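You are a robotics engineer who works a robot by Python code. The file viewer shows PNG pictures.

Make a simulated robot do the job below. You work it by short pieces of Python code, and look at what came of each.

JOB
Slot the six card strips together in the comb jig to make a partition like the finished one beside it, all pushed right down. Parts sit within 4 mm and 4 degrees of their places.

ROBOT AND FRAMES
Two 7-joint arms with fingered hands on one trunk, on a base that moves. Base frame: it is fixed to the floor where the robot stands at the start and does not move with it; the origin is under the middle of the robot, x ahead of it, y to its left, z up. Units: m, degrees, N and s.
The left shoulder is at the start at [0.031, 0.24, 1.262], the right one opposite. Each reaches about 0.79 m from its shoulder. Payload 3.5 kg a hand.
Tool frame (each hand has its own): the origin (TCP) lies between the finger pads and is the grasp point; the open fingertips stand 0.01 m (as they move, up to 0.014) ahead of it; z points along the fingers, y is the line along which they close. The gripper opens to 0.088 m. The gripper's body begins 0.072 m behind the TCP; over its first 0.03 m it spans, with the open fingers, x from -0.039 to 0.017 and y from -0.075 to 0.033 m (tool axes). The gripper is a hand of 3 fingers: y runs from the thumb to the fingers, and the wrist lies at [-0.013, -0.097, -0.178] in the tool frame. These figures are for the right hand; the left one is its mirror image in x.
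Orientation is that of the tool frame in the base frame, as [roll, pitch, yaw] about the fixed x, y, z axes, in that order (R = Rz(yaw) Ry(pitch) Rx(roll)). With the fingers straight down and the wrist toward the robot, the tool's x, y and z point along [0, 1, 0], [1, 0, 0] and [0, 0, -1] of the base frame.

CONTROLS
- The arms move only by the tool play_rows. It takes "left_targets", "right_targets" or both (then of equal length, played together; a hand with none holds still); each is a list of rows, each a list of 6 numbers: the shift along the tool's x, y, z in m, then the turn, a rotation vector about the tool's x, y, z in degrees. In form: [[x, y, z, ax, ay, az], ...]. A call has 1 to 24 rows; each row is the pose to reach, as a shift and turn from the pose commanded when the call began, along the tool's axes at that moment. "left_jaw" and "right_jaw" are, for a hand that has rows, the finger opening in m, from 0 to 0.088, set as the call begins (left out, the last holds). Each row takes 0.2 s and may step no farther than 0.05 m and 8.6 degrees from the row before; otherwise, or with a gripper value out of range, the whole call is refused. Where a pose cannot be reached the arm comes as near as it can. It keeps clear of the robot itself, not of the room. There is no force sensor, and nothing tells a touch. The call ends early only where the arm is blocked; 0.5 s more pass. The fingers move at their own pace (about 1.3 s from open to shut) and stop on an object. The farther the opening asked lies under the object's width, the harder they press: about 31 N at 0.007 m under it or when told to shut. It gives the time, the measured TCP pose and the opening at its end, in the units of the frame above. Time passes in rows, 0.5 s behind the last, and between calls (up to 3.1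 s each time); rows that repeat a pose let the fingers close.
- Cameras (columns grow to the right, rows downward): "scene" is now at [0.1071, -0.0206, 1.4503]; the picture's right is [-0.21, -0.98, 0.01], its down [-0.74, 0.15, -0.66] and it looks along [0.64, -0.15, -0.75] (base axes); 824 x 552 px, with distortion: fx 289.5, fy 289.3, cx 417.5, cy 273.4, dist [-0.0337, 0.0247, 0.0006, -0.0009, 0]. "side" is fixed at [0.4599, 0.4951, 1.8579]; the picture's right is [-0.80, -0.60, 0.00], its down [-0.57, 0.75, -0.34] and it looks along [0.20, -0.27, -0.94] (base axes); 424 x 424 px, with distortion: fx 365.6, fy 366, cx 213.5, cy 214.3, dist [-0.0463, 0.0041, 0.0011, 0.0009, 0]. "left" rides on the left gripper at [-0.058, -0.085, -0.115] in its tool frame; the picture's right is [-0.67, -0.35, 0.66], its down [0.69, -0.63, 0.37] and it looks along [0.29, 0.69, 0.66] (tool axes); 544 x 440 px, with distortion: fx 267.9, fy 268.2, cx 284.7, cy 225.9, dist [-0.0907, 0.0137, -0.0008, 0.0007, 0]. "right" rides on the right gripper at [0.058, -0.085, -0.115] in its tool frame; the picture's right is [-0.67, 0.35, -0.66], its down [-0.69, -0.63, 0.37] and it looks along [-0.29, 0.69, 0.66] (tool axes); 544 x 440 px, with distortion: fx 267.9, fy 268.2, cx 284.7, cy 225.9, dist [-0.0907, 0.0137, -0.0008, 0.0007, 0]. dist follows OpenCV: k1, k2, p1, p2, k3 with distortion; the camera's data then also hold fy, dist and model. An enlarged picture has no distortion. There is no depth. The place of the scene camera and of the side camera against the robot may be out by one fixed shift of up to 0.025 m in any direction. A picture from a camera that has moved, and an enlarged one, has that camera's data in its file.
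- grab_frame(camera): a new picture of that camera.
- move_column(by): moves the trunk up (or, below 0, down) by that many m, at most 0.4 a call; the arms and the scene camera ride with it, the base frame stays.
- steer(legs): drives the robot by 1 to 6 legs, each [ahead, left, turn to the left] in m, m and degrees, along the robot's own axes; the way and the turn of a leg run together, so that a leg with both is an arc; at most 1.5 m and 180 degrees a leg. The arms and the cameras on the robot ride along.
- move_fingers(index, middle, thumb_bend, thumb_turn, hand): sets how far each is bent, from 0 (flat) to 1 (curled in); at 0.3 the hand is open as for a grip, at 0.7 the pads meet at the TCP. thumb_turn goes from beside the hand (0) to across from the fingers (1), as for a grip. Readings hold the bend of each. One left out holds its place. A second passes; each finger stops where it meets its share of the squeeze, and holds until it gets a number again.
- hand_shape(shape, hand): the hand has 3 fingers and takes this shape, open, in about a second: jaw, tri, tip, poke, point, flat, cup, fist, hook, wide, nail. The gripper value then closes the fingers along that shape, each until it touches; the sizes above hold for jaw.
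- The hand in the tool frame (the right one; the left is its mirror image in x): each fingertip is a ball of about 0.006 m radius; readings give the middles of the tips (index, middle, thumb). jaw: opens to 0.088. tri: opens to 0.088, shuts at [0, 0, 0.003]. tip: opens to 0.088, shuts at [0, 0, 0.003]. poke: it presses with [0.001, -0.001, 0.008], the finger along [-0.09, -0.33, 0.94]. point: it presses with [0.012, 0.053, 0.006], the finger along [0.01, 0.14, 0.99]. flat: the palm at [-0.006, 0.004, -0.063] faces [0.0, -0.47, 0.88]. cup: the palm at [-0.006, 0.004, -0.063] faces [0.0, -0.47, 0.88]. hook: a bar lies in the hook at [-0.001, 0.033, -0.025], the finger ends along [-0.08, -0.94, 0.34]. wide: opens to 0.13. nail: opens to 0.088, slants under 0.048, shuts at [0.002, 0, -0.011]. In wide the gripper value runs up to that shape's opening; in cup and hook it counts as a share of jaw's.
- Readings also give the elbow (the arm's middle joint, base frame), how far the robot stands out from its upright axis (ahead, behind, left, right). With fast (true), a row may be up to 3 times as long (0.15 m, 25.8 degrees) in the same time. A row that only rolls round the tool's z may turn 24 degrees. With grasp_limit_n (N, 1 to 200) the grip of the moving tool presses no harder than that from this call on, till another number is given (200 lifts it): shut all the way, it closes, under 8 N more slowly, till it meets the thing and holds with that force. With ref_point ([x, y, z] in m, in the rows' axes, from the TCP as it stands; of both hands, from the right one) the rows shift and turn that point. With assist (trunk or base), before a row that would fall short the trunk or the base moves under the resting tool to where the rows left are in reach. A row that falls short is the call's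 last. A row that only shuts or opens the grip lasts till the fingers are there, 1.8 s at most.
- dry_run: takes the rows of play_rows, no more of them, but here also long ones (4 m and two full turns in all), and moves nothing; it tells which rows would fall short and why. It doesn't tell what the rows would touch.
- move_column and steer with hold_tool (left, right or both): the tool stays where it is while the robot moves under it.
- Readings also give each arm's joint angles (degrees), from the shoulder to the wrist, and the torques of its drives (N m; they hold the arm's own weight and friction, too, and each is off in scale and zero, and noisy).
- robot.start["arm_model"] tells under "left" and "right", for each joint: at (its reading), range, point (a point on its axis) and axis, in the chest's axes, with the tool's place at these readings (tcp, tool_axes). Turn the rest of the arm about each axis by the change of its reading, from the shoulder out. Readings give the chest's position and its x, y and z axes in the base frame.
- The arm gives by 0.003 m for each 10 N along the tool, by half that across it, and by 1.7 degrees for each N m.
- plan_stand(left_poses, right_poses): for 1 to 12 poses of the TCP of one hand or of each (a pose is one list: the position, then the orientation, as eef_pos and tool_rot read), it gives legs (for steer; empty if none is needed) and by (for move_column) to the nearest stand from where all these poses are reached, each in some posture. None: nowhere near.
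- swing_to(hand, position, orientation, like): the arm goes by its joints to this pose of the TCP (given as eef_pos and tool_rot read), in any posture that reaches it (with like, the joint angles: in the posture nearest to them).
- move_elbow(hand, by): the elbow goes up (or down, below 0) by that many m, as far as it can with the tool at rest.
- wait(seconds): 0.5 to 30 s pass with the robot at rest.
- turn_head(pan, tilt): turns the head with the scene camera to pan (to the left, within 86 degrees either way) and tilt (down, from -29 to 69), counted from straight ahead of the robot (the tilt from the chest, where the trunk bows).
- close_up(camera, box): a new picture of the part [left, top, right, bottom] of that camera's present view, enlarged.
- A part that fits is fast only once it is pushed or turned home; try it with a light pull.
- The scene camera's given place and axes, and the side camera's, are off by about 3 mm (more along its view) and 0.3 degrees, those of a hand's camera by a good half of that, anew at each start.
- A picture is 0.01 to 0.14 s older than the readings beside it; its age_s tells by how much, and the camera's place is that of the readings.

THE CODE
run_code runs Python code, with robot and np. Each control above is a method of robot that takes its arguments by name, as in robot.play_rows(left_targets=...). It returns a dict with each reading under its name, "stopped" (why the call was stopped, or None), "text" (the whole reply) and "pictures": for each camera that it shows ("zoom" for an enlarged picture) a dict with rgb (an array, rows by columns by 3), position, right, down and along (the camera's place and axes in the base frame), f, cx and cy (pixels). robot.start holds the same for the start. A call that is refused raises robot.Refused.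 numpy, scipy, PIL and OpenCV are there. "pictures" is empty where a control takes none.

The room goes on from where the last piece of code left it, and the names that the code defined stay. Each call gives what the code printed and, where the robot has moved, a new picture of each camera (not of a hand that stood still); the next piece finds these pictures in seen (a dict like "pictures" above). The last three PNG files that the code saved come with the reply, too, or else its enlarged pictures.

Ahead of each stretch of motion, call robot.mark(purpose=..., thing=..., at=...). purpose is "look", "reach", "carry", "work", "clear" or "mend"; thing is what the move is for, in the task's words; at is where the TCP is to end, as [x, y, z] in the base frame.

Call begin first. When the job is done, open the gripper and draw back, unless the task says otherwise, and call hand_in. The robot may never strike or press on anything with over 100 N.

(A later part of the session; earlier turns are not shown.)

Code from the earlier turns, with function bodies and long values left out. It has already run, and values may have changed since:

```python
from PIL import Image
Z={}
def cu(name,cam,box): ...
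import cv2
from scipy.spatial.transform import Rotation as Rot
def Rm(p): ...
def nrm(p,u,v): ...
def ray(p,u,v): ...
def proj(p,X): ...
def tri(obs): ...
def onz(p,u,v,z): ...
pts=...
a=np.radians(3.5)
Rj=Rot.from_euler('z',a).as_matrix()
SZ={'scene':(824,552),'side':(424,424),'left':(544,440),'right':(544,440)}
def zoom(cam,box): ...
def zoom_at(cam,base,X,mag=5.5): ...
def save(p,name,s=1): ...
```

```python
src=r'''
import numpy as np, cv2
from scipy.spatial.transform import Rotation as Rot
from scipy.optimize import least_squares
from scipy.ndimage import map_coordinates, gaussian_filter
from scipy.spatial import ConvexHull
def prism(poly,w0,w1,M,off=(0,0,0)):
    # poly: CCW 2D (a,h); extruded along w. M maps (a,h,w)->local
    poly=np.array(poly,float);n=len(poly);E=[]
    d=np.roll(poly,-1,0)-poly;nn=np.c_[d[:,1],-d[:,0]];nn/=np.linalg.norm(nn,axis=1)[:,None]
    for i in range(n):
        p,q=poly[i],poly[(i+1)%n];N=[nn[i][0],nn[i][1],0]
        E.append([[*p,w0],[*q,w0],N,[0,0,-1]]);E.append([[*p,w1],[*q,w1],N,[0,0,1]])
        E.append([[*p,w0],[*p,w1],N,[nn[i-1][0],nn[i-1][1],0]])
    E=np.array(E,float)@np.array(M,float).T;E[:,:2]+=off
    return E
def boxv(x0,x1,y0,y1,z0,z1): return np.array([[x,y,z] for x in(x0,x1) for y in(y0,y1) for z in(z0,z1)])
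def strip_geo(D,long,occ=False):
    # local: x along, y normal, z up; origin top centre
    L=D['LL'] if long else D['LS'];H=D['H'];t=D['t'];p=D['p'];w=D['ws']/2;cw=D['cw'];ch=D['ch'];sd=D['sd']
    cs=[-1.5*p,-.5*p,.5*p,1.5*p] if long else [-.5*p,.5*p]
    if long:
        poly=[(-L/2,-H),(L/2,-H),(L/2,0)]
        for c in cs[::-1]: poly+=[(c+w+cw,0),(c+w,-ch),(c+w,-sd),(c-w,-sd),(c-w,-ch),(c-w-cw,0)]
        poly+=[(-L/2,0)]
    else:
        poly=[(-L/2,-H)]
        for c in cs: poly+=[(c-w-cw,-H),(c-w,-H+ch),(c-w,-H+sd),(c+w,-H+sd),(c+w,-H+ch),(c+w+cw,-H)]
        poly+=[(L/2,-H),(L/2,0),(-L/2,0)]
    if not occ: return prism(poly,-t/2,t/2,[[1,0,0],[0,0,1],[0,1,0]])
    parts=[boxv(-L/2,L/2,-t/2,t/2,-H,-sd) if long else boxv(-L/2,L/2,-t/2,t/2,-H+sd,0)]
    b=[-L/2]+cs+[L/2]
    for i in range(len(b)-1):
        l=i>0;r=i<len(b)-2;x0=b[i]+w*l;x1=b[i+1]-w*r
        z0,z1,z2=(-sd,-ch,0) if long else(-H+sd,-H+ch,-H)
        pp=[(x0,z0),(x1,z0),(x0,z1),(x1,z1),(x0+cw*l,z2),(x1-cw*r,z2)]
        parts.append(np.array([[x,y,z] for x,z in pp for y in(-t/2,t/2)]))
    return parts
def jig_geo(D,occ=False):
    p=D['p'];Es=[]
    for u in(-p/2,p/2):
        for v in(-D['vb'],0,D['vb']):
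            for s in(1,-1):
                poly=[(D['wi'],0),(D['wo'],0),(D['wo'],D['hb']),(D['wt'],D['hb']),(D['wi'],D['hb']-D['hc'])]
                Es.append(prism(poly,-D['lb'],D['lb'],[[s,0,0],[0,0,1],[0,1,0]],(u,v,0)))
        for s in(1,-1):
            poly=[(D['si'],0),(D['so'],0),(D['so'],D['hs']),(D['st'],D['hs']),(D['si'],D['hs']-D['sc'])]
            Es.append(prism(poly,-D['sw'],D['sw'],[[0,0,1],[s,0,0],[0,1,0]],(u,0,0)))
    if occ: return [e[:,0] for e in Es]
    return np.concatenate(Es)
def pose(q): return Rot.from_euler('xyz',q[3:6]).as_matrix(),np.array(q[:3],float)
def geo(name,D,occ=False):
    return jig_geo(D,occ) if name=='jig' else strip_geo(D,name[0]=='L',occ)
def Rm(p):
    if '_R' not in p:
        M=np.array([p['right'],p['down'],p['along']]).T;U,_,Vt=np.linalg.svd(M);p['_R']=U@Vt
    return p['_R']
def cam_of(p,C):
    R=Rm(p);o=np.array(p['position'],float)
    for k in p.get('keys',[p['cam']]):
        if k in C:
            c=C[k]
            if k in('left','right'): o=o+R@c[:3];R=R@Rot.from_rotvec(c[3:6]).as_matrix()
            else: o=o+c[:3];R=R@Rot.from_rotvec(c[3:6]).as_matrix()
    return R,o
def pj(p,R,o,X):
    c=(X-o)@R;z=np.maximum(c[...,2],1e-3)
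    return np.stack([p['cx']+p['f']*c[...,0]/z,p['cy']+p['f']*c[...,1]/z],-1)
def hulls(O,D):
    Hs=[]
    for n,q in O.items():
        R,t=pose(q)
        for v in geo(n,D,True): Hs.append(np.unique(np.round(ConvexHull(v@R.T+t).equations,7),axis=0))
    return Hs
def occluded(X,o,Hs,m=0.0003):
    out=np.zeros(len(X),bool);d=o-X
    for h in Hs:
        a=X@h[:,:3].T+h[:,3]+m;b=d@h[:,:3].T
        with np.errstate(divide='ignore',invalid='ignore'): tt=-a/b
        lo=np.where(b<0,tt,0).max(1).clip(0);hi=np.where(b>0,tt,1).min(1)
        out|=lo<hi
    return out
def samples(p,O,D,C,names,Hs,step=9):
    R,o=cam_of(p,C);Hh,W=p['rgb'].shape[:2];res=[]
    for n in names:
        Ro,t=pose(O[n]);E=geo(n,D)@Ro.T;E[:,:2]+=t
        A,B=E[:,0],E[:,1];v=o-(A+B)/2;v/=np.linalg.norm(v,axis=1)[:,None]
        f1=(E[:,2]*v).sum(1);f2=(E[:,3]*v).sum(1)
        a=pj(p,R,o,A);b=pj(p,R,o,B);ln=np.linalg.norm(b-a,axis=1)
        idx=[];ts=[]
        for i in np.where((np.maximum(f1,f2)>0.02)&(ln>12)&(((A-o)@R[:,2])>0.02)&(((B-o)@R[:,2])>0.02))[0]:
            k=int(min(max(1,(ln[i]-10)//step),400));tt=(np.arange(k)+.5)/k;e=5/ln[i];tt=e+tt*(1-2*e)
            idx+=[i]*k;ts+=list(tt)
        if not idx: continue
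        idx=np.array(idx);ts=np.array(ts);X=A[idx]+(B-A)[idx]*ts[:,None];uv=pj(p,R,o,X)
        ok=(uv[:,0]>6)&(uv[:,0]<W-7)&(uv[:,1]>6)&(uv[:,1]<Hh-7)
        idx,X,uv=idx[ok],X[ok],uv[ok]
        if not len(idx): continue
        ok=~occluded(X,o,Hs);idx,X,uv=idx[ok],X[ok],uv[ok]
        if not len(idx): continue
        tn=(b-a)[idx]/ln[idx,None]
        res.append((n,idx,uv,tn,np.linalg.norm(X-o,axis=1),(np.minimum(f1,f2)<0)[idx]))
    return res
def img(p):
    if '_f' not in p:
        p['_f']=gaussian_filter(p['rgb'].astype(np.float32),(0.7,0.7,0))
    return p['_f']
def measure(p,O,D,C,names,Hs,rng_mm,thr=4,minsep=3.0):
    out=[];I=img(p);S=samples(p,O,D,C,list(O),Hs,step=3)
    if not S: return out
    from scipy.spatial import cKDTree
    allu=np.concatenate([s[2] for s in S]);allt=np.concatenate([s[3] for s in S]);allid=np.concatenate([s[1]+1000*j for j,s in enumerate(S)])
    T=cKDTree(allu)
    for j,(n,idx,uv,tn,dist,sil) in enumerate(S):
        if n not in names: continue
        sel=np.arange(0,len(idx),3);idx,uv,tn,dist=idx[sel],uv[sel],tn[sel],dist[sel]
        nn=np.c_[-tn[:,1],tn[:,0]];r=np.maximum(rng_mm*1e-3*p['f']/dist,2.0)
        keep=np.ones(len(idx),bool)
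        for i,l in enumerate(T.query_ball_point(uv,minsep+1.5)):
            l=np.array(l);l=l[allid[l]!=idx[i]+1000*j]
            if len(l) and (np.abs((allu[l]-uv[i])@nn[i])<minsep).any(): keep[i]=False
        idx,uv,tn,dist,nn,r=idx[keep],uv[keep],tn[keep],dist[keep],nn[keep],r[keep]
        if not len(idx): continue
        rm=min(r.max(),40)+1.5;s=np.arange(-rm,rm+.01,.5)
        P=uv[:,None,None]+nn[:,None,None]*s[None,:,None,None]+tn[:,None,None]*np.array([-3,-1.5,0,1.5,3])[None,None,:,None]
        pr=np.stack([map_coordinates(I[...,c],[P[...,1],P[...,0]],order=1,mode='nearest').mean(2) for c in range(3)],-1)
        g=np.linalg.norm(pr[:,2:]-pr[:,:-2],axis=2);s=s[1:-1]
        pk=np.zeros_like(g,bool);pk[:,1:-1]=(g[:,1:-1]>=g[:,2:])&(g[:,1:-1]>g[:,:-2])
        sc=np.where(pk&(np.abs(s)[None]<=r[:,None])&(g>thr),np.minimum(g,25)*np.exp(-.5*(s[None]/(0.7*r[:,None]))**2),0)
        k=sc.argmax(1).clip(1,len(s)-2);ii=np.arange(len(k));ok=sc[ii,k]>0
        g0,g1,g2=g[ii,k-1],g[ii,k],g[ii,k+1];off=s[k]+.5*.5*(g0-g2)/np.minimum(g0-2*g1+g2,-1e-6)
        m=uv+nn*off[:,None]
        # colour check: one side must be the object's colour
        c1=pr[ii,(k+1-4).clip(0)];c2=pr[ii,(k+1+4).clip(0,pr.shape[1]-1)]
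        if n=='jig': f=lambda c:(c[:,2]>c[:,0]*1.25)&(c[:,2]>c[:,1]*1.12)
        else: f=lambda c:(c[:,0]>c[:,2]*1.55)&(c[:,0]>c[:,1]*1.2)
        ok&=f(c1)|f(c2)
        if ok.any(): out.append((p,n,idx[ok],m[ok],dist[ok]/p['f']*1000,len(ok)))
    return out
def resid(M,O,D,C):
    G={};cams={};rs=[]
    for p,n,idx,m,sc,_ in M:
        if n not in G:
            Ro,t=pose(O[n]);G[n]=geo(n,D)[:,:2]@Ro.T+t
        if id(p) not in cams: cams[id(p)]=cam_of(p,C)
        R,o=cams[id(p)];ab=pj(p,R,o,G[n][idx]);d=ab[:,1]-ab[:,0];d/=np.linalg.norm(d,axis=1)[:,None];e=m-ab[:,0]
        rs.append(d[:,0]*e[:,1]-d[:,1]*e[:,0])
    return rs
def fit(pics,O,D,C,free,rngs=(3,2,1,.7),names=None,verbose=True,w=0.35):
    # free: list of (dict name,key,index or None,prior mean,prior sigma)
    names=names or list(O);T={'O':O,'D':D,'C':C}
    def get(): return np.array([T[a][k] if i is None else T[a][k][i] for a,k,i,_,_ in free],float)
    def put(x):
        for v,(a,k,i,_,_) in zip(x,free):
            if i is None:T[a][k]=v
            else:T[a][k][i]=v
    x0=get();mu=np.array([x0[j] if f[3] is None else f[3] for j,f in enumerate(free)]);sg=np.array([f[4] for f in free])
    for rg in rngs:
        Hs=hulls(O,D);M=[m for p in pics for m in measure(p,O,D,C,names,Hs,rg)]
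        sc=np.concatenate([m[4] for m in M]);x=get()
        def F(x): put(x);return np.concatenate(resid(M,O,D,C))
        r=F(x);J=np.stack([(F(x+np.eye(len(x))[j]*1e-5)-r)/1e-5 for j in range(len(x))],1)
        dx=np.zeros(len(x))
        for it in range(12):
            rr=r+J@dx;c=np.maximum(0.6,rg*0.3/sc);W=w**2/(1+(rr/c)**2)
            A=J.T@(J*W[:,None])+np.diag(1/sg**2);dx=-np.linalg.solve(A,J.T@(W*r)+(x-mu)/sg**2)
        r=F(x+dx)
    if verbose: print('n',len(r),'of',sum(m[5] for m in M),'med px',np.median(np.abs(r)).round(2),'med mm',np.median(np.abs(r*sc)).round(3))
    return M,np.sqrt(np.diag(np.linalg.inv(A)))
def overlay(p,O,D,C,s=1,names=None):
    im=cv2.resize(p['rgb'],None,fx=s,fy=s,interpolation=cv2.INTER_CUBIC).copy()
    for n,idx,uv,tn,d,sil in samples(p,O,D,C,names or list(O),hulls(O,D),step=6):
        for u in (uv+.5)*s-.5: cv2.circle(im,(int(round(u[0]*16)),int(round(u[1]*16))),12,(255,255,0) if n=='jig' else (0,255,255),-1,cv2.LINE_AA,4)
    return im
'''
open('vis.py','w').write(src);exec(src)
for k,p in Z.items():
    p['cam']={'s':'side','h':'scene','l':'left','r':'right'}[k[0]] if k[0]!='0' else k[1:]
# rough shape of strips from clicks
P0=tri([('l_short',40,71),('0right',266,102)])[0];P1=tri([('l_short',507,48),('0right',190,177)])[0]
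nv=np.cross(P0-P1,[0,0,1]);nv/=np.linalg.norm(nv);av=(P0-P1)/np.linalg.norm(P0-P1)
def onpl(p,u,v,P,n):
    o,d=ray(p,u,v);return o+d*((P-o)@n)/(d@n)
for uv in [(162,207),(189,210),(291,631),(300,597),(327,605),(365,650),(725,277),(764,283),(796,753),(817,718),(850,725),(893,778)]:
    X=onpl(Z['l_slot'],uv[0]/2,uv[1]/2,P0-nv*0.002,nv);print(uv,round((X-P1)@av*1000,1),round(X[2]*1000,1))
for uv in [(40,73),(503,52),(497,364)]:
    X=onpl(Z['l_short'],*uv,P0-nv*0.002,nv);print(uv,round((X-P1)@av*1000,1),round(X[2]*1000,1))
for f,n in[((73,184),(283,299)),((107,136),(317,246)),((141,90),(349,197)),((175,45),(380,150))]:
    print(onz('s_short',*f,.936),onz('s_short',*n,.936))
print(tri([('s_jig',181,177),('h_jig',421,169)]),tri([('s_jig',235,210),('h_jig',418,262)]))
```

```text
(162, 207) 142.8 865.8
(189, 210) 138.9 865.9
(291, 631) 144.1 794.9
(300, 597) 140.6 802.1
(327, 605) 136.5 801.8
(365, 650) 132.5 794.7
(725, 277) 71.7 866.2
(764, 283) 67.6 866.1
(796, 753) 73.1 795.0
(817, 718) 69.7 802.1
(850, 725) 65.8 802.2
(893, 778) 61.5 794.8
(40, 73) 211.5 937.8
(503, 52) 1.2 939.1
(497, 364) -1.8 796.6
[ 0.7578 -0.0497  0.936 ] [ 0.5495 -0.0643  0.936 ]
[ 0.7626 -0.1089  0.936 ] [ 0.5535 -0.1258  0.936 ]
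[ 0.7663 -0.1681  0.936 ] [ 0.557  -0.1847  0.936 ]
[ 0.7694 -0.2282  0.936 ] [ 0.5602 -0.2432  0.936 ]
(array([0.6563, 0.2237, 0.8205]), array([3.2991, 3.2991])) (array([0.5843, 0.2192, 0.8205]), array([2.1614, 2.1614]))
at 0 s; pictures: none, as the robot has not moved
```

```python
# initial camera offsets from clicked points
cl=[[('l_jig',257.5,39),('0right',174,118),('s_jig',214,37),('h_jig',704,70.5)],
[('l_jig',433.5,125),('0right',72,190),('s_jig',370,128.5),('h_jig',752,327.5)],
[('l_short',40,71),('0right',266,102),('s_short',73,184),('h_short',209,92)],
[('l_short',507,48),('s_short',283,299),('h_short',283,332)],
[('l_blk',250,372),('r_blk',66,167),('h_blk',378,397)],
[('l_blk',392,337),('r_blk',173,343),('h_blk',501,434)],
[('l_jig',136.5,391.5),('s_jig',202,396)],
[('s_jig',37,285.5),('h_jig',207,177)],
[('s_long',326,56),('h_long',686,140),('l_long',372.5,52)],
[('s_long',283,32),('h_long',679,94),('l_long',321.5,36.5)],
[('s_long',106,338),('h_long',53,240)],[('s_long',63,307),('h_long',69,186)]]
X0=np.array([tri(c)[0] for c in cl]);cn=['scene','side','left','right']
def f(x):
    C={k:x[6*i:6*i+6] for i,k in enumerate(cn)};X=x[24:].reshape(-1,3);r=[]
    for c,Xi in zip(cl,X):
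        for n,u,v in c:
            p=Z[n];R,o=cam_of(p,C);cc=(Xi-o)@R;r+=list((cc[:2]/cc[2]-nrm(p,u,v)[:2])*p['f']/1.0)
    for k in cn:
        r+=list(C[k][:3]/(0.015 if k in cn[:2] else 0.001))+list(C[k][3:]/(0.003 if k in cn[:2] else 0.002))
    return np.array(r)
s=least_squares(f,np.r_[np.zeros(24),X0.ravel()],loss='soft_l1')
C={k:s.x[6*i:6*i+6].copy() for i,k in enumerate(cn)};Xs=s.x[24:].reshape(-1,3)
print(C,Xs,s.fun.round(1),sep='\n')
```

```text
{'scene': array([-0.0007, -0.0118,  0.0029, -0.0019, -0.0005,  0.0006]), 'side': array([ 0.0003, -0.0091,  0.0093,  0.0027,  0.0002,  0.0004]), 'left': array([ 0.0002,  0.    ,  0.0003,  0.    , -0.0002, -0.0004]), 'right': array([ 0.0001, -0.0001, -0.0003,  0.    , -0.0004,  0.0003])}
[[ 0.7416  0.0319  0.7852]
 [ 0.5205  0.0178  0.7857]
 [ 0.7634 -0.0677  0.936 ]
 [ 0.5509 -0.0812  0.9375]
 [ 0.5799  0.0812  0.8215]
 [ 0.5822  0.0451  0.7846]
 [ 0.4957  0.3895  0.7857]
 [ 0.7403  0.383   0.7546]
 [ 0.8556  0.0468  0.9362]
 [ 0.9084  0.0498  0.9355]
 [ 0.8335  0.4035  0.9352]
 [ 0.8841  0.4062  0.9362]]
[ -0.5  -0.2  -0.8  -0.   -0.1  -0.3   0.2   0.2   0.1  -0.3  -0.1   0.   -0.2  -0.2  -0.1   0.2   0.4  -0.    1.5  -0.5  -0.3  -0.3  -0.5   0.5
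  -0.4  -0.1   1.1   0.6   0.5  -0.    2.7   0.9   0.9  -0.4  -1.4  -0.4  -0.8  -0.4  -1.1   0.5   1.   -0.2  -0.   -0.1   0.1   0.1  -0.2 -20.8
  -0.3   0.5  -0.4   0.5   0.2   0.5  -0.2  -0.3   0.1   0.   -0.   -0.2   0.1   0.1  -0.   -0.3  -0.1   0.2   0.1   1.2   0.3  -0.4  -0.   -0.8
   0.2  -0.6  -0.2   0.2   0.   -0.6   0.6   0.9   0.1   0.1   0.2   0.    0.3   0.   -0.1  -0.2   0.1  -0.1  -0.3   0.   -0.2   0.2]
at 0 s; pictures: none, as the robot has not moved
```

```python
D=dict(p=0.072,LL=0.357,LS=0.212,H=0.146,t=0.0038,ws=0.0044,cw=0.0038,ch=0.007,sd=0.073,vb=0.144,wi=0.0026,wo=0.0117,wt=0.0058,hb=0.037,hc=0.006,lb=0.018,si=0.1795,so=0.192,st=0.184,hs=0.043,sc=0.009,sw=0.012)
def from_ends(A,B):
    m=(A+B)/2;return np.array([m[0],m[1],0.9362,0,0,np.arctan2(B[1]-A[1],B[0]-A[0])])
def onzc(p,u,v,z):
    if isinstance(p,str):p=Z[p]
    R,o=cam_of(p,C);d=R@nrm(p,u,v);return o+d*(z-o[2])/d[2]
O={}
O['L0']=from_ends(Xs[8],Xs[10]);O['L1']=from_ends(Xs[9],Xs[11])
for i,(f_,n) in enumerate([((73,184),(283,299)),((107,136),(317,246)),((141,90),(349,197)),((175,45),(380,150))]):
    O['S%d'%i]=from_ends(onzc('s_short',*n,.9365),onzc('s_short',*f_,.9365))
a=np.radians(3.75);Rj=Rot.from_euler('z',a).as_matrix()
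c=np.array([0.5822,0.0451,0.7846])+Rj@[0.036+0.0117,0.162,0]
O['jig']=np.array([*c,0,0,a])
print(O)
base0={k:Z['0'+k] for k in SZ}
def pts_of(n,sub=None):
    R,t=pose(O[n])
    if n=='jig': P=[[u,v,0.02] for u in(-.036,.036) for v in(-.16,0,.16)]
    else:
        L=D['LL'] if n[0]=='L' else D['LS'];k=5 if n[0]=='L' else 3
        P=[[x,0,z] for x in np.linspace(-L/2+.015,L/2-.015,k) for z in(-.015,-.075,-.13)]
    return np.array(P)@R.T+t
def tiles(cam,base,X,mag=5.5,margin=0.1):
    W,H=SZ[cam];R,o=cam_of({**base,'cam':cam},C);b=dict(base);b['position']=o;b['_R']=R
    X=X[((X-o)@R[:,2])>0.03];c_=(X-o)@R;X=X[np.hypot(c_[:,0],c_[:,1])/c_[:,2]<1.7]
    if not len(X): return []
    uv=proj(b,X);uv=uv[(uv[:,0]>0)&(uv[:,0]<W)&(uv[:,1]>0)&(uv[:,1]<H)];w=W/mag;h=H/mag;out=[]
    while len(uv):
        i=np.argmin(uv[:,0]/w+uv[:,1]/h*.5);sel=np.zeros(len(uv),bool);sel[i]=True
        for j in np.argsort(np.linalg.norm(uv-uv[i],axis=1)):
            s2=sel.copy();s2[j]=True;e=np.ptp(uv[s2],axis=0)
            if e[0]<w*(1-2*margin) and e[1]<h*(1-2*margin): sel=s2
        m=(uv[sel].max(0)+uv[sel].min(0))/2;l=np.clip(m[0]-w/2,0,W-w);t=np.clip(m[1]-h/2,0,H-h)
        out.append(zoom(cam,[l,t,l+w,t+h]));uv=uv[~sel]
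    return out
allX=np.concatenate([pts_of(n) for n in O])
pics0=[]
for cam,mag in[('scene',5.9),('side',5.5),('left',4),('right',4)]:
    t_=tiles(cam,base0[cam],allX,mag);print(cam,len(t_));pics0+=t_
def fO(n,idx,sg): return [('O',n,i,None,s) for i,s in zip(idx,sg)]
def fC(k,st,sr,mu=np.zeros(6)): return [('C',k,i,mu[i],st if i<3 else sr) for i in range(6)]
free=fO('jig',[0,1,2,5],[.01,.01,.01,.05])
for n in O:
    if n!='jig': free+=fO(n,[0,1,2,3,5],[.01,.01,.003,.05,.05])
free+=fC('scene',.015,.004)+fC('side',.015,.004)+fC('left',.001,.002)+fC('right',.001,.002)
M,sd=fit(pics0,O,D,C,free+[('D',k,None,None,.003) for k in['LL','LS','H','vb','si','p']],rngs=(3,2,1.5))
M,sd=fit(pics0,O,D,C,free+[('D',k,None,None,.002) for k in D],rngs=(1.5,1,.7,.6))
def show():
    for n,q in O.items(): print(n,(q[:3]*1000).round(1),np.degrees(q[3:]).round(2))
show();print({k:round(v*1000,2) for k,v in D.items()});print(C)
for n in['h_long','s_short','s_jig']: save(overlay(Z[n],O,D,C,2 if n[0]=='s' else 1.3),'o_'+n)
```

```text
{'L0': array([0.8445, 0.2252, 0.9362, 0.    , 0.    , 1.6325]), 'L1': array([0.8963, 0.228 , 0.9362, 0.    , 0.    , 1.6388]), 'S0': array([ 0.6575, -0.0745,  0.9362,  0.    ,  0.    ,  0.0686]), 'S1': array([ 0.6619, -0.1355,  0.9362,  0.    ,  0.    ,  0.0792]), 'S2': array([ 0.6655, -0.1954,  0.9362,  0.    ,  0.    ,  0.0777]), 'S3': array([ 0.6687, -0.2555,  0.9362,  0.    ,  0.    ,  0.0699]), 'jig': array([0.6192, 0.2099, 0.7846, 0.    , 0.    , 0.0654])}
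scene 5
side 6
left 6
right 7
n 5828 of 7788 med px 0.58 med mm 0.283
n 5698 of 7234 med px 0.11 med mm 0.053
L0 [841.7 224.3 937.5] [ 1.64  0.   93.72]
L1 [892.8 227.6 937.6] [-1.77  0.   93.71]
S0 [655.9 -74.  937.6] [-1.8   0.    3.71]
S1 [ 659.8 -134.   937.5] [-1.84  0.    3.71]
S2 [ 663.8 -194.1  937.4] [-1.81  0.    3.7 ]
S3 [ 667.2 -254.7  936.6] [-0.04  0.    3.75]
jig [617.6 209.7 787.4] [0.   0.   3.72]
{'p': np.float64(72.09), 'LL': np.float64(356.48), 'LS': np.float64(212.32), 'H': np.float64(150.21), 't': np.float64(3.03), 'ws': np.float64(4.05), 'cw': np.float64(4.23), 'ch': np.float64(7.16), 'sd': np.float64(73.0), 'vb': np.float64(144.18), 'wi': np.float64(2.05), 'wo': np.float64(12.01), 'wt': np.float64(4.95), 'hb': np.float64(36.8), 'hc': np.float64(5.78), 'lb': np.float64(18.03), 'si': np.float64(179.28), 'so': np.float64(192.2), 'st': np.float64(184.3), 'hs': np.float64(41.73), 'sc': np.float64(9.62), 'sw': np.float64(11.97)}
{'scene': array([-0.0001, -0.0133,  0.0011, -0.0017, -0.0025,  0.001 ]), 'side': array([ 0.0003, -0.0129,  0.0042,  0.0018,  0.0002, -0.    ]), 'left': array([ 0.0007,  0.0002,  0.0003,  0.0012,  0.0006, -0.0017]), 'right': array([ 0.    , -0.0005, -0.0002, -0.0003, -0.0022,  0.0018])}
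at 0 s; pictures: o_h_long.png, o_s_short.png, o_s_jig.png
```

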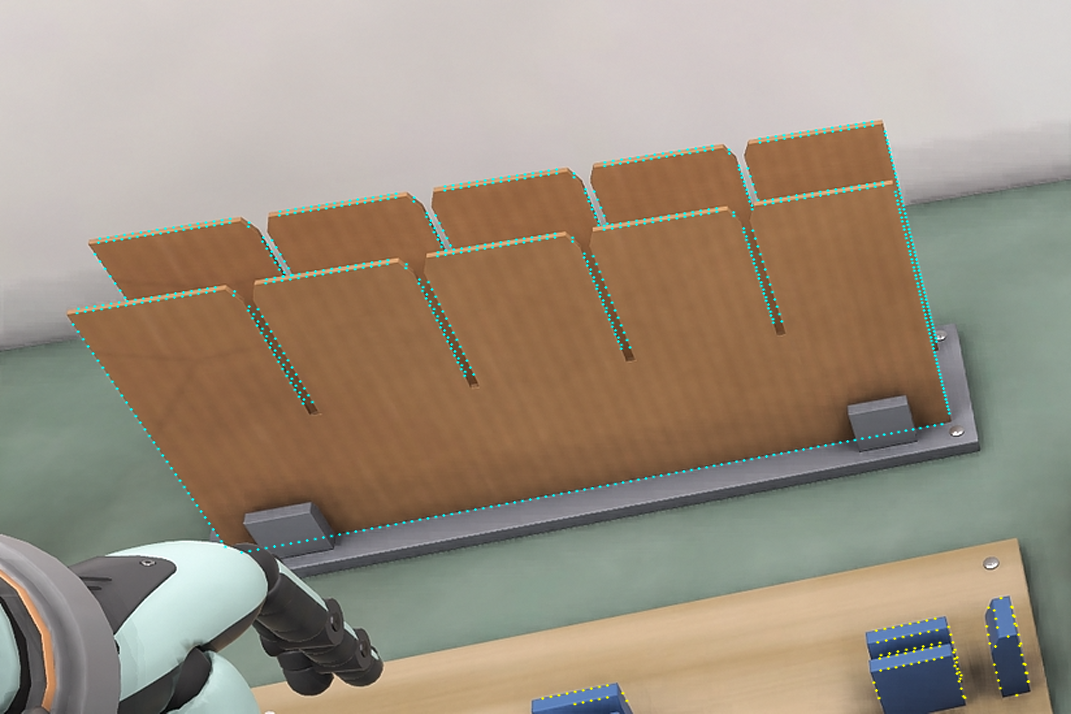

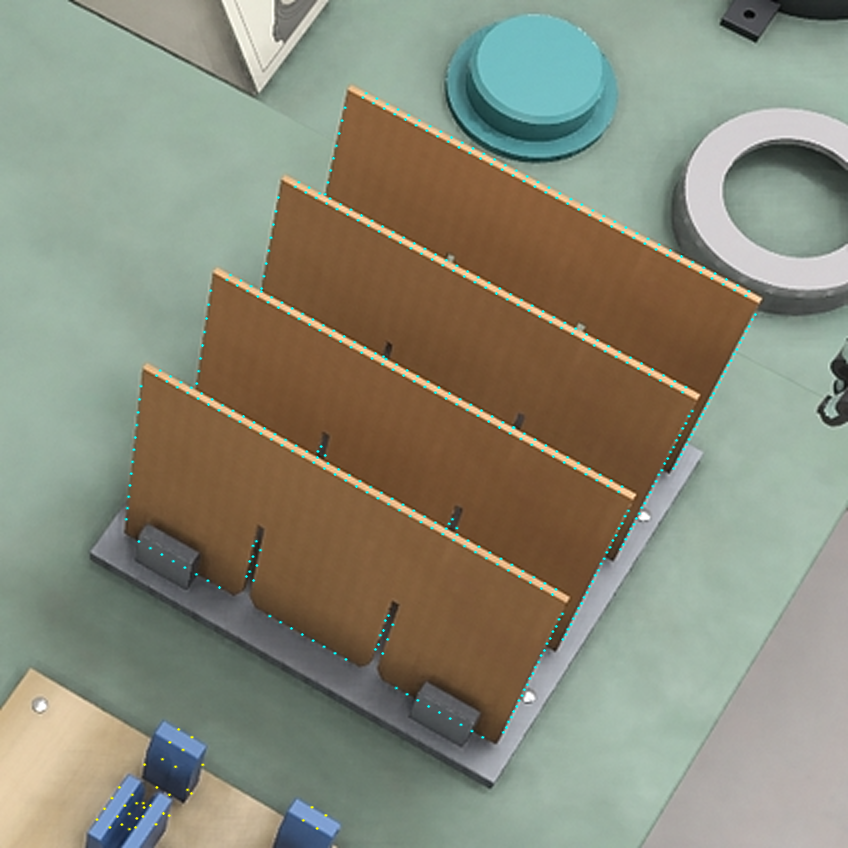

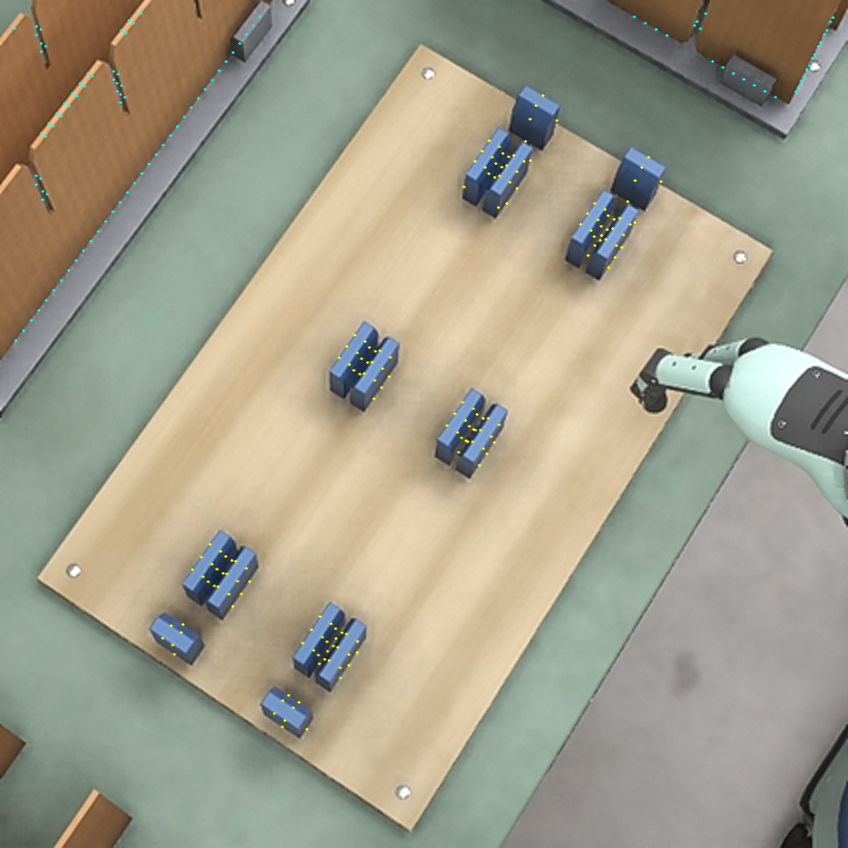

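```python
O['S3'][3]=np.radians(-1.8);O['S3'][2]=.9375;O['S3'][1]=-.2541
M,sd=fit(pics0,O,D,C,free+[('D',k,None,None,.002) for k in D],rngs=(1.5,1,.7,.6));show();print(C)
print({k:round(float(v)*1000,2) for k,v in D.items()})
AM=robot.start['arm_model']
def fk(hand,q):
    m=AM[hand];R=np.eye(3);t=np.zeros(3);P=[]
    for i in range(7):
        ax=np.array(m['axis'][i]);ax/=np.linalg.norm(ax);pt=np.array(m['point'][i])
        P.append(R@pt+t)
        Ri=Rot.from_rotvec(ax*np.radians(q[i]-m['at'][i])).as_matrix()
        t=t+R@(pt-Ri@pt);R=R@Ri
    return R@np.array(m['tool_axes']).T,R@np.array(m['tcp'])+t,P
def ik(hand,Rt,pt,q0,chest):
    Rc,pc=chest;Rl=Rc.T@Rt;pl=Rc.T@(pt-pc);rg=np.array(AM[hand]['range'])
    def f(q):
        R,p,_=fk(hand,q);return np.r_[(p-pl)*1000,Rot.from_matrix(R@Rl.T).as_rotvec()*200,(q-q0)*0.01]
    s=least_squares(f,np.clip(q0,rg[:,0]+2.1,rg[:,1]-2.1),bounds=(rg[:,0]+2,rg[:,1]-2));return s.x,np.linalg.norm(s.fun[:6]),Rc@fk(hand,s.x)[2][3]+pc
def chest_at(x,y,h,dz=0):
    Rz=Rot.from_euler('z',h,degrees=True).as_matrix()
    return Rz@np.array(robot.start['chest axes']).T,Rz@np.array([-0.015,0.002,1.262+dz])+[x,y,0]
def Rd(yaw): return Rot.from_euler('xyz',[180,0,yaw],degrees=True).as_matrix()
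def test(st):
    ch=chest_at(*st);print('stand',st)
    q=np.array(AM['left']['at'])
    for p in[(.84,.224,.99),(.842,.224,.917),(.893,.228,.917),(.893,.228,.99),(.58,.207,.99),(.58,.207,.917)]:
        q,e,el=ik('left',Rd(93.7),np.array(p),q,ch);print(' L',p,q.round(0),round(e,1),el.round(2))
    q=np.array(AM['right']['at'])
    for yaw in(120,150): q,e,el=ik('right',Rd(yaw),np.array((.66,-.1,1.0)),q,ch)
    for p in[(.656,-.074,.917),(.667,-.254,.917),(.667,-.254,1.09),(.625,.10,1.09),(.61,.318,1.09),(.61,.318,.917)]:
        q,e,el=ik('right',Rd(183.7),np.array(p),q,ch);print(' R',p,q.round(0),round(e,1),el.round(2))
test((.25,.1,0));test((.25,.12,3.7));test((.24,.14,0,-.05))
for u,v in[(320,492),(440,460),(485,470)]: print([onz('0scene',u,v,z).round(3) for z in(.2,.3,.4)])
print(onz('0scene',350,358,.777),onz('0scene',230,385,.777))
```

```text
n 5723 of 7110 med px 0.11 med mm 0.052
L0 [842.1 224.4 937.5] [ 1.61  0.   93.73]
L1 [893.2 227.7 937.6] [-1.8   0.   93.72]
S0 [656.2 -74.1 937.6] [-1.81  0.    3.71]
S1 [ 660.  -134.1  937.6] [-1.85  0.    3.71]
S2 [ 663.9 -194.2  937.5] [-1.82  0.    3.69]
S3 [ 667.9 -254.2  937.5] [-1.81  0.    3.69]
jig [617.8 209.8 787.3] [0.   0.   3.72]
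{'scene': array([-0.0003, -0.0133,  0.0013, -0.0016, -0.0026,  0.001 ]), 'side': array([-0.    , -0.0124,  0.0047,  0.0022,  0.0001, -0.    ]), 'left': array([ 0.0005,  0.0002,  0.0002,  0.0012,  0.0006, -0.0018]), 'right': array([ 0.0002, -0.0005, -0.0003, -0.0003, -0.002 ,  0.0018])}
{'p': 72.14, 'LL': 356.74, 'LS': 212.49, 'H': 150.36, 't': 3.02, 'ws': 4.04, 'cw': 4.3, 'ch': 7.15, 'sd': 73.0, 'vb': 144.28, 'wi': 1.96, 'wo': 12.03, 'wt': 4.97, 'hb': 36.79, 'hc': 6.41, 'lb': 18.05, 'si': 179.38, 'so': 192.32, 'st': 184.43, 'hs': 41.74, 'sc': 9.77, 'sw': 11.96}
stand (0.25, 0.1, 0)
 L (0.84, 0.224, 0.99) [  43.    2.   -6.   82.   29. -104.   54.] 0.0 [0.5  0.32 1.05]
 L (0.842, 0.224, 0.917) [ 39.   4. -12.  75.  24. -88.  52.] 0.0 [0.48 0.33 1.04]
 L (0.893, 0.228, 0.917) [ 50.   6. -12.  55.  24. -77.  48.] 0.0 [0.52 0.33 1.08]
 L (0.893, 0.228, 0.99) [ 53.   5.  -7.  64.  28. -92.  50.] 0.0 [0.53 0.32 1.09]
 L (0.58, 0.207, 0.99) [  -1.  -11.  -27.  138.   19. -130.   58.] 0.0 [0.28 0.27 0.97]
 L (0.58, 0.207, 0.917) [  -5.    1.  -31.  130.   14. -111.   62.] 0.0 [0.26 0.33 0.96]
 R (0.656, -0.074, 0.917) [  22.    6.    7.   98.  108. -151.  -13.] 0.0 [ 0.41 -0.17  0.99]
 R (0.667, -0.254, 0.917) [  24.   27.   18.   80.  125. -156.  -26.] 0.0 [ 0.42 -0.27  1.03]
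 R (0.667, -0.254, 1.09) [  33.   54.    3.   90.  154. -146.   -7.] 0.0 [ 0.43 -0.36  1.13]
 R (0.625, 0.1, 1.09) [  47.   13.  -22.  110.  115. -133.   25.] 0.0 [ 0.52 -0.16  1.07]
 R (0.61, 0.318, 1.09) [  63.  -14.  -32.   78.   85. -110.   14.] 0.0 [ 0.52 -0.    1.13]
 R (0.61, 0.318, 0.917) [ 47. -13. -43.  66.  69. -84. -11.] 0.0 [ 0.48 -0.02  1.06]
stand (0.25, 0.12, 3.7)
 L (0.84, 0.224, 0.99) [  47.   -2.  -10.   76.   27. -100.   55.] 0.0 [0.49 0.33 1.06]
 L (0.842, 0.224, 0.917) [ 44.   0. -16.  67.  22. -85.  53.] 0.0 [0.48 0.34 1.05]
 L (0.893, 0.228, 0.917) [ 57.   1. -16.  45.  22. -71.  49.] 0.0 [0.53 0.33 1.1 ]
 L (0.893, 0.228, 0.99) [ 58.   1. -11.  56.  27. -87.  51.] 0.0 [0.53 0.33 1.11]
 L (0.58, 0.207, 0.99) [   2.  -14.  -32.  133.   16. -129.   59.] 0.0 [0.28 0.28 0.97]
 L (0.58, 0.207, 0.917) [  -2.   -2.  -36.  126.   13. -111.   63.] 0.0 [0.26 0.34 0.96]
 R (0.656, -0.074, 0.917) [  19.   10.   12.  101.  114. -153.  -11.] 0.0 [ 0.41 -0.16  0.99]
 R (0.667, -0.254, 0.917) [  20.   30.   23.   80.  130. -159.  -25.] 0.0 [ 0.42 -0.26  1.03]
 R (0.667, -0.254, 1.09) [  26.   58.   10.   90.  158. -148.   -8.] 0.0 [ 0.43 -0.35  1.14]
 R (0.625, 0.1, 1.09) [  43.   19.  -18.  116.  119. -135.   28.] 0.0 [ 0.52 -0.16  1.06]
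 R (0.61, 0.318, 1.09) [  58.   -9.  -31.   87.   87. -116.   20.] 0.0 [0.53 0.01 1.11]
 R (0.61, 0.318, 0.917) [ 42.  -8. -41.  75.  69. -89.  -7.] 0.0 [ 0.48 -0.02  1.04]
stand (0.24, 0.14, 0, -0.05)
 L (0.84, 0.224, 0.99) [  51.   -1.   -6.   79.   30. -110.   59.] 0.0 [0.51 0.33 1.03]
 L (0.842, 0.224, 0.917) [ 46.   1. -12.  73.  25. -96.  57.] 0.0 [0.5  0.35 1.01]
 L (0.893, 0.228, 0.917) [ 57.   3. -12.  53.  25. -83.  53.] 0.0 [0.53 0.34 1.06]
 L (0.893, 0.228, 0.99) [ 61.   3.  -7.  60.  29. -97.  55.] 0.0 [0.54 0.34 1.08]
 L (0.58, 0.207, 0.99) [   9.  -21.  -30.  135.   20. -145.   66.] 0.0 [0.31 0.26 0.94]
 L (0.58, 0.207, 0.917) [   3.   -7.  -34.  130.   18. -128.   70.] 0.0 [0.29 0.33 0.91]
 R (0.656, -0.074, 0.917) [  26.   16.    8.   99.  128. -160.    1.] 0.0 [ 0.42 -0.17  0.96]
 R (0.667, -0.254, 0.917) [  28.   36.   16.   76.  140. -162.  -18.] 0.0 [ 0.42 -0.27  1.01]
 R (0.667, -0.254, 1.09) [  40.   66.   -6.   81.  162. -142.  -16.] 0.0 [ 0.42 -0.35  1.15]
 R (0.625, 0.1, 1.09) [  55.   29.  -24.  111.  125. -121.   22.] 0.0 [ 0.53 -0.19  1.08]
 R (0.61, 0.318, 1.09) [  71.   -1.  -36.   85.  100. -110.   22.] 0.0 [ 0.55 -0.01  1.11]
 R (0.61, 0.318, 0.917) [ 52.  -3. -46.  79.  80. -90.  -0.] 0.0 [ 0.5  -0.02  1.02]
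[array([0.261, 0.28 , 0.2  ]), array([0.249, 0.256, 0.3  ]), array([0.237, 0.232, 0.4  ])]
[array([ 0.264, -0.152,  0.2  ]), array([ 0.252, -0.141,  0.3  ]), array([ 0.239, -0.131,  0.4  ])]
[array([ 0.199, -0.303,  0.2  ]), array([ 0.192, -0.281,  0.3  ]), array([ 0.185, -0.258,  0.4  ])]
[0.4468 0.0695 0.777 ] [0.437  0.3456 0.777 ]
at 0 s; pictures: none, as the robot has not moved
```

```python
cu('s_base','side',[224,200,424,424]);cu('h_base','scene',[0,300,620,552])
save(Z['s_base'],'s_base',2)
```

```text
s_base {'position': array([0.4599, 0.4951, 1.8579]), 'right': array([-0.7982, -0.6024,  0.    ]), 'down': array([-0.5672,  0.7515, -0.3369]), 'along': array([ 0.203 , -0.2689, -0.9415]), 'f': 674.5, 'cx': 12.2, 'cy': 26.9, 'age_s': 0.096, 'rgb': (424, 424, 3)}
h_base {'position': array([ 0.1071, -0.0206,  1.4503]), 'right': array([-0.2131, -0.977 ,  0.0088]), 'down': array([-0.7351,  0.1544, -0.6601]), 'along': array([ 0.6436, -0.1471, -0.7511]), 'f': 391.4, 'cx': 546.6, 'cy': 166.1, 'age_s': 0.105, 'rgb': (549, 824, 3)}
at 0 s; pictures: h_base.png, s_base.png
```

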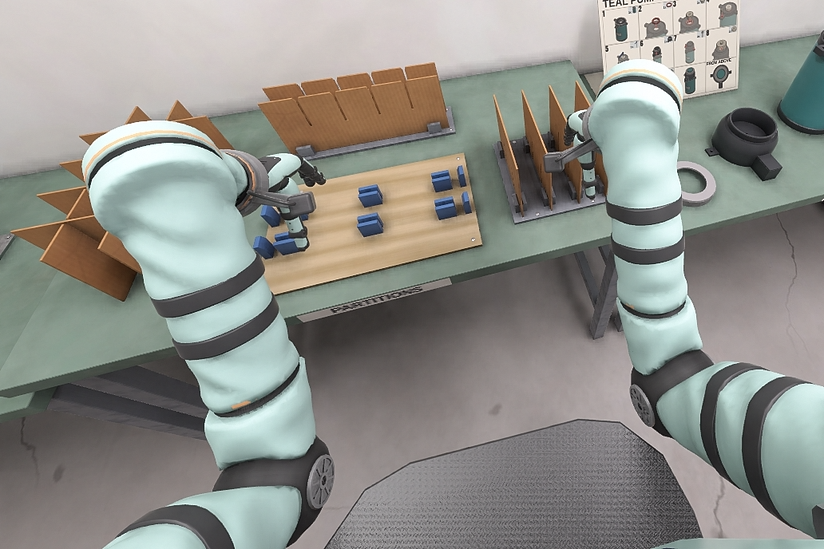

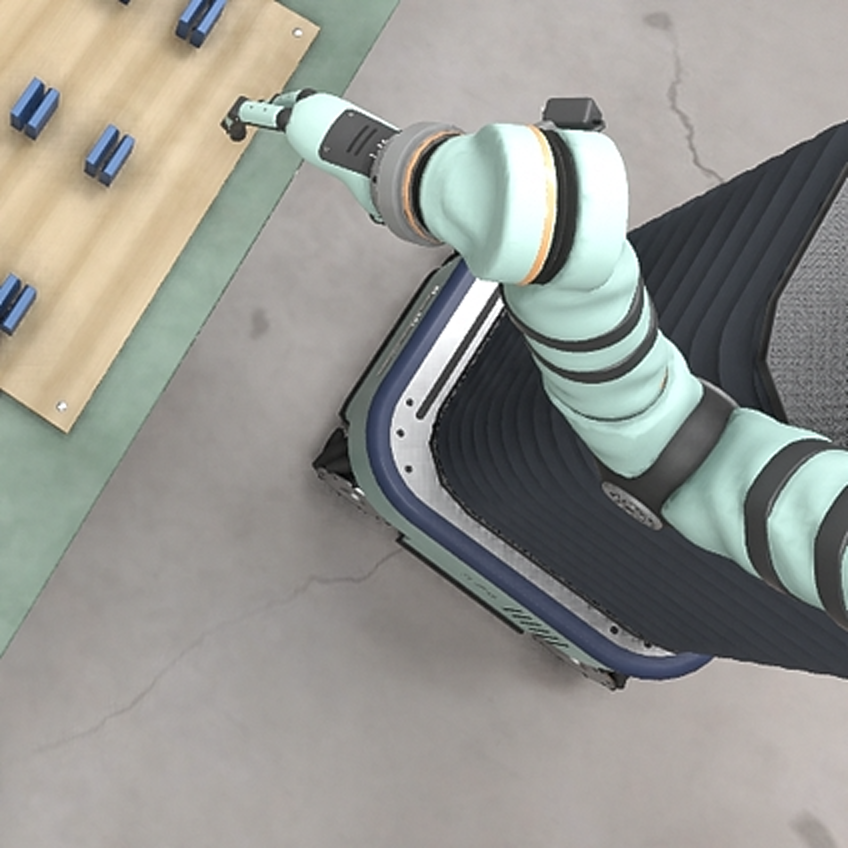

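```python
Z['s_base']['cam']='side';Z['h_base']['cam']='scene'
def tric(obs):
    A=np.zeros((3,3));b=np.zeros(3);rs=[]
    for p,u,v in obs:
        if isinstance(p,str):p=Z[p]
        R,o=cam_of(p,C);d=R@nrm(p,u,v);d/=np.linalg.norm(d);M=np.eye(3)-np.outer(d,d);A+=M;b+=M@o;rs.append((o,M))
    X=np.linalg.solve(A,b);return X,np.array([np.linalg.norm(M@(X-o)) for o,M in rs])*1000
for s_ in[(383,179),(389,148)]:
  for h_ in[(410,462),(365,490),(578,420),(620,422)]:
    print(s_,h_,tric([('s_base',*s_),('h_base',*h_)]))
for uv in[(200,0),(100,165),(0,328)]: print('table',onzc('s_base',*uv,.777))
for uv in[(157,232),(172,208),(227,128),(310,343)]: print('base',onzc('s_base',*uv,.1),onzc('s_base',*uv,.25))
for uv in[(592,336),(603,338)]: print('leg',onzc('h_base',*uv,0))
p=zoom('side',[354,220,424,340]);save(p,'a',2)
p=zoom('scene',[240,440,560,552]);save(p,'b',1)
```

```text
(383, 179) (410, 462) (array([0.1556, 0.0955, 0.9725]), array([15.6043, 15.6043]))
(383, 179) (365, 490) (array([0.1529, 0.1171, 1.0022]), array([0.4354, 0.4354]))
(383, 179) (578, 420) (array([ 0.1364, -0.027 ,  0.8386]), array([83.856, 83.856]))
(383, 179) (620, 422) (array([ 0.1245, -0.0617,  0.8151]), array([103.0729, 103.0729]))
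(389, 148) (410, 462) (array([0.1648, 0.0781, 1.0037]), array([0.6635, 0.6635]))
(389, 148) (365, 490) (array([0.1623, 0.0989, 1.0344]), array([15.0659, 15.0659]))
(389, 148) (578, 420) (array([ 0.1449, -0.0484,  0.8457]), array([60.689, 60.689]))
(389, 148) (620, 422) (array([ 0.1313, -0.09  ,  0.8023]), array([78.417, 78.417]))
table [ 0.4652 -0.0655  0.777 ]
table [0.4429 0.2729 0.777 ]
table [0.4257 0.5578 0.777 ]
base [0.2243 0.193  0.1   ] [0.2443 0.2176 0.25  ]
base [0.2256 0.1211 0.1   ] [0.2456 0.1518 0.25  ]
base [ 0.2199 -0.1392  0.1   ] [ 0.2404 -0.0863  0.25  ]
base [-0.2035  0.1867  0.1   ] [-0.147   0.2119  0.25  ]
leg [ 0.525 -0.3    0.   ]
leg [ 0.5102 -0.3364  0.    ]
at 0 s; pictures: a.png, b.png
```

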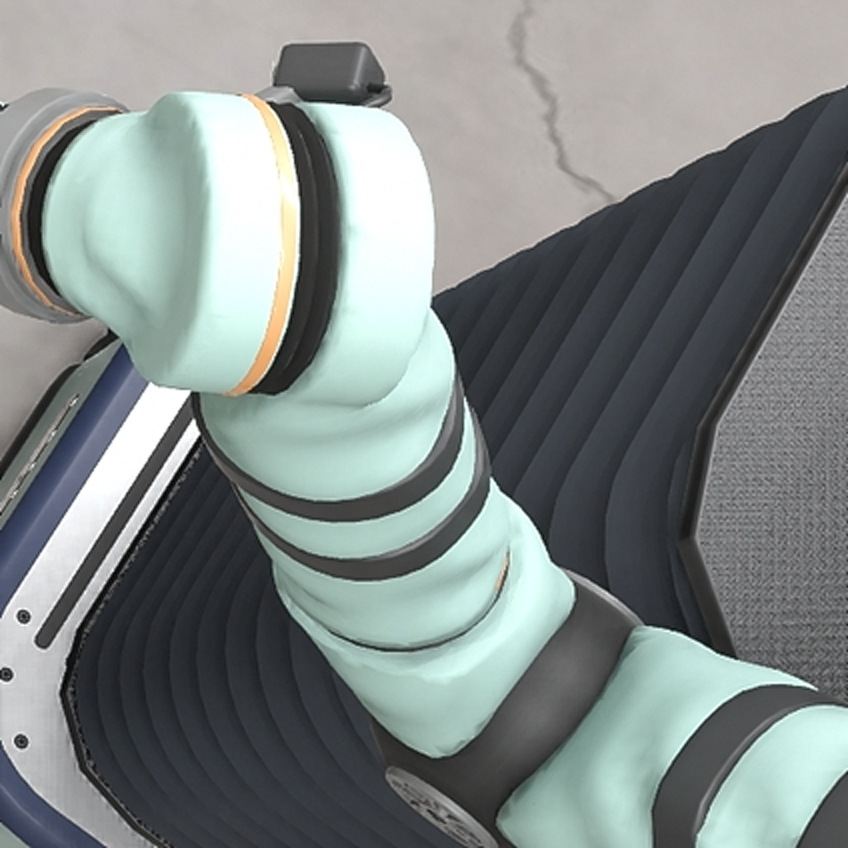

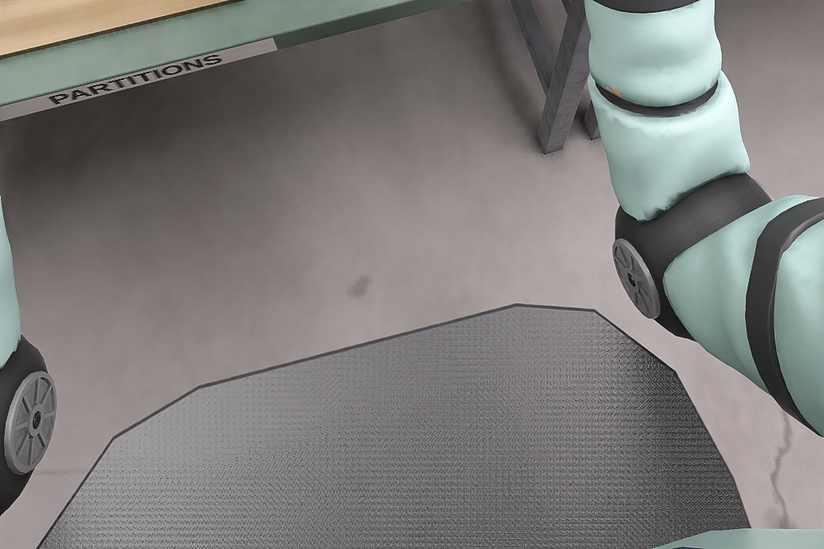

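```python
test((.235,.08,0));test((.235,.095,0))
```

```text
stand (0.235, 0.08, 0)
 L (0.84, 0.224, 0.99) [  44.    4.   -5.   79.   30. -101.   51.] 0.0 [0.49 0.31 1.06]
 L (0.842, 0.224, 0.917) [ 41.   6. -10.  71.  24. -85.  49.] 0.0 [0.48 0.32 1.04]
 L (0.893, 0.228, 0.917) [ 53.   7. -10.  50.  24. -73.  44.] 0.0 [0.52 0.31 1.09]
 L (0.893, 0.228, 0.99) [ 55.   7.  -5.  60.  29. -88.  47.] 0.0 [0.53 0.31 1.1 ]
 L (0.58, 0.207, 0.99) [   1.  -12.  -21.  138.   21. -129.   54.] 0.0 [0.28 0.25 0.97]
 L (0.58, 0.207, 0.917) [  -5.   -0.  -25.  130.   16. -109.   56.] 0.0 [0.25 0.31 0.96]
 R (0.656, -0.074, 0.917) [  25.    5.    6.   94.  103. -146.  -17.] 0.0 [ 0.41 -0.17  1.  ]
 R (0.667, -0.254, 0.917) [  26.   25.   16.   79.  121. -152.  -28.] 0.0 [ 0.41 -0.28  1.03]
 R (0.667, -0.254, 1.09) [  36.   51.    1.   89.  151. -144.   -7.] 0.0 [ 0.43 -0.37  1.13]
 R (0.625, 0.1, 1.09) [  49.   11.  -23.  105.  112. -130.   21.] 0.0 [ 0.51 -0.17  1.08]
 R (0.61, 0.318, 1.09) [  68.  -15.  -32.   69.   84. -104.    9.] 0.0 [ 0.51 -0.01  1.15]
 R (0.61, 0.318, 0.917) [ 53. -17. -42.  55.  70. -79. -15.] 0.0 [ 0.47 -0.02  1.09]
stand (0.235, 0.095, 0)
 L (0.84, 0.224, 0.99) [  45.    3.   -6.   78.   29. -101.   52.] 0.0 [0.49 0.32 1.06]
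 L (0.842, 0.224, 0.917) [ 42.   5. -11.  70.  23. -85.  50.] 0.0 [0.48 0.33 1.05]
 L (0.893, 0.228, 0.917) [ 54.   6. -11.  48.  23. -72.  46.] 0.0 [0.52 0.32 1.1 ]
 L (0.893, 0.228, 0.99) [ 56.   6.  -7.  58.  28. -88.  48.] 0.0 [0.53 0.32 1.11]
 L (0.58, 0.207, 0.99) [   1.  -13.  -24.  136.   19. -129.   56.] 0.0 [0.28 0.26 0.97]
 L (0.58, 0.207, 0.917) [  -4.   -1.  -28.  129.   15. -110.   58.] 0.0 [0.25 0.32 0.96]
 R (0.656, -0.074, 0.917) [  25.    6.    8.   94.  105. -148.  -16.] 0.0 [ 0.41 -0.17  1.  ]
 R (0.667, -0.254, 0.917) [  27.   26.   18.   76.  122. -154.  -28.] 0.0 [ 0.42 -0.27  1.03]
 R (0.667, -0.254, 1.09) [  36.   52.    1.   87.  152. -146.   -8.] 0.0 [ 0.43 -0.36  1.14]
 R (0.625, 0.1, 1.09) [  48.   13.  -22.  106.  114. -131.   22.] 0.0 [ 0.51 -0.16  1.08]
 R (0.61, 0.318, 1.09) [  66.  -14.  -31.   73.   85. -107.   11.] 0.0 [ 0.51 -0.    1.14]
 R (0.61, 0.318, 0.917) [ 51. -14. -42.  60.  70. -82. -14.] 0.0 [ 0.47 -0.02  1.08]
at 0 s; pictures: none, as the robot has not moved
```

```python
S=robot.start
def keep(r):
    global S
    S={**S,**{k:v for k,v in r.items() if k!='pictures'}}
    if r.get('stopped'): print('STOPPED',r['stopped']);print(r['text'])
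    return r
def tcp(h): return Rot.from_euler('xyz',S[h+'_tool_rot'],degrees=True).as_matrix(),np.array(S[h+'_eef_pos'],float)
robot.mark(purpose='reach',thing='long card strip',at=[0.682,0.29,1.04])
r=keep(robot.steer(legs=[[0.235,0.092,0]]));print(r['text'])
```

```text
time: 2.3
left_eef_pos: [0.6855, 0.29, 1.0398]
left_tool_rot: [-179.7, 0.0, 90.0]
left_gripper_width: 0.0878
left_shape: jaw
left_bend: [0.3, 0.3, 0.3, 0.97]
left_fingertips: [[-0.0049, 0.0487, 0.0013], [0.0091, 0.0504, 0.0036], [0.0001, -0.0506, 0.0007]]
left_joint angles: [26.5, -5.7, 5.7, 124.7, 47.3, -142.0, 52.6]
left_joint torques: [8.46, -0.32, -0.68, 2.84, -0.01, -0.02, 0.05]
left_elbow: [0.4072, 0.2894, 0.9963]
right_eef_pos: [0.6885, -0.0667, 1.0387]
right_tool_rot: [-179.7, 0.1, 90.1]
right_gripper_width: 0.0875
right_shape: jaw
right_bend: [0.3, 0.3, 0.3, 0.97]
right_fingertips: [[0.0056, 0.049, 0.0019], [-0.0095, 0.0494, 0.0037], [-0.0004, -0.0503, 0.0008]]
right_joint angles: [26.8, -7.7, -0.5, 122.8, 42.2, -140.1, 55.8]
right_joint torques: [7.91, -1.07, -1.14, 3.68, 0.01, 0.2, 0.16]
right_elbow: [0.407, -0.0933, 0.9977]
trunk travel left (down, up): [-0.336, 0.119]
robot x, y, heading: [0.2349, 0.0927, 0.3]
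stands out: [0.517, 0.261, 0.306, 0.306]
chest position: [0.2204, 0.0936, 1.2605]
chest axes: [[0.9991, 0.0015, -0.0426], [-0.0015, 1.0, -0.0007], [0.0426, 0.0008, 0.9991]]
head pan, tilt: [-12.3, 46.4]
at 2 s; pictures: scene, right, left, side
```

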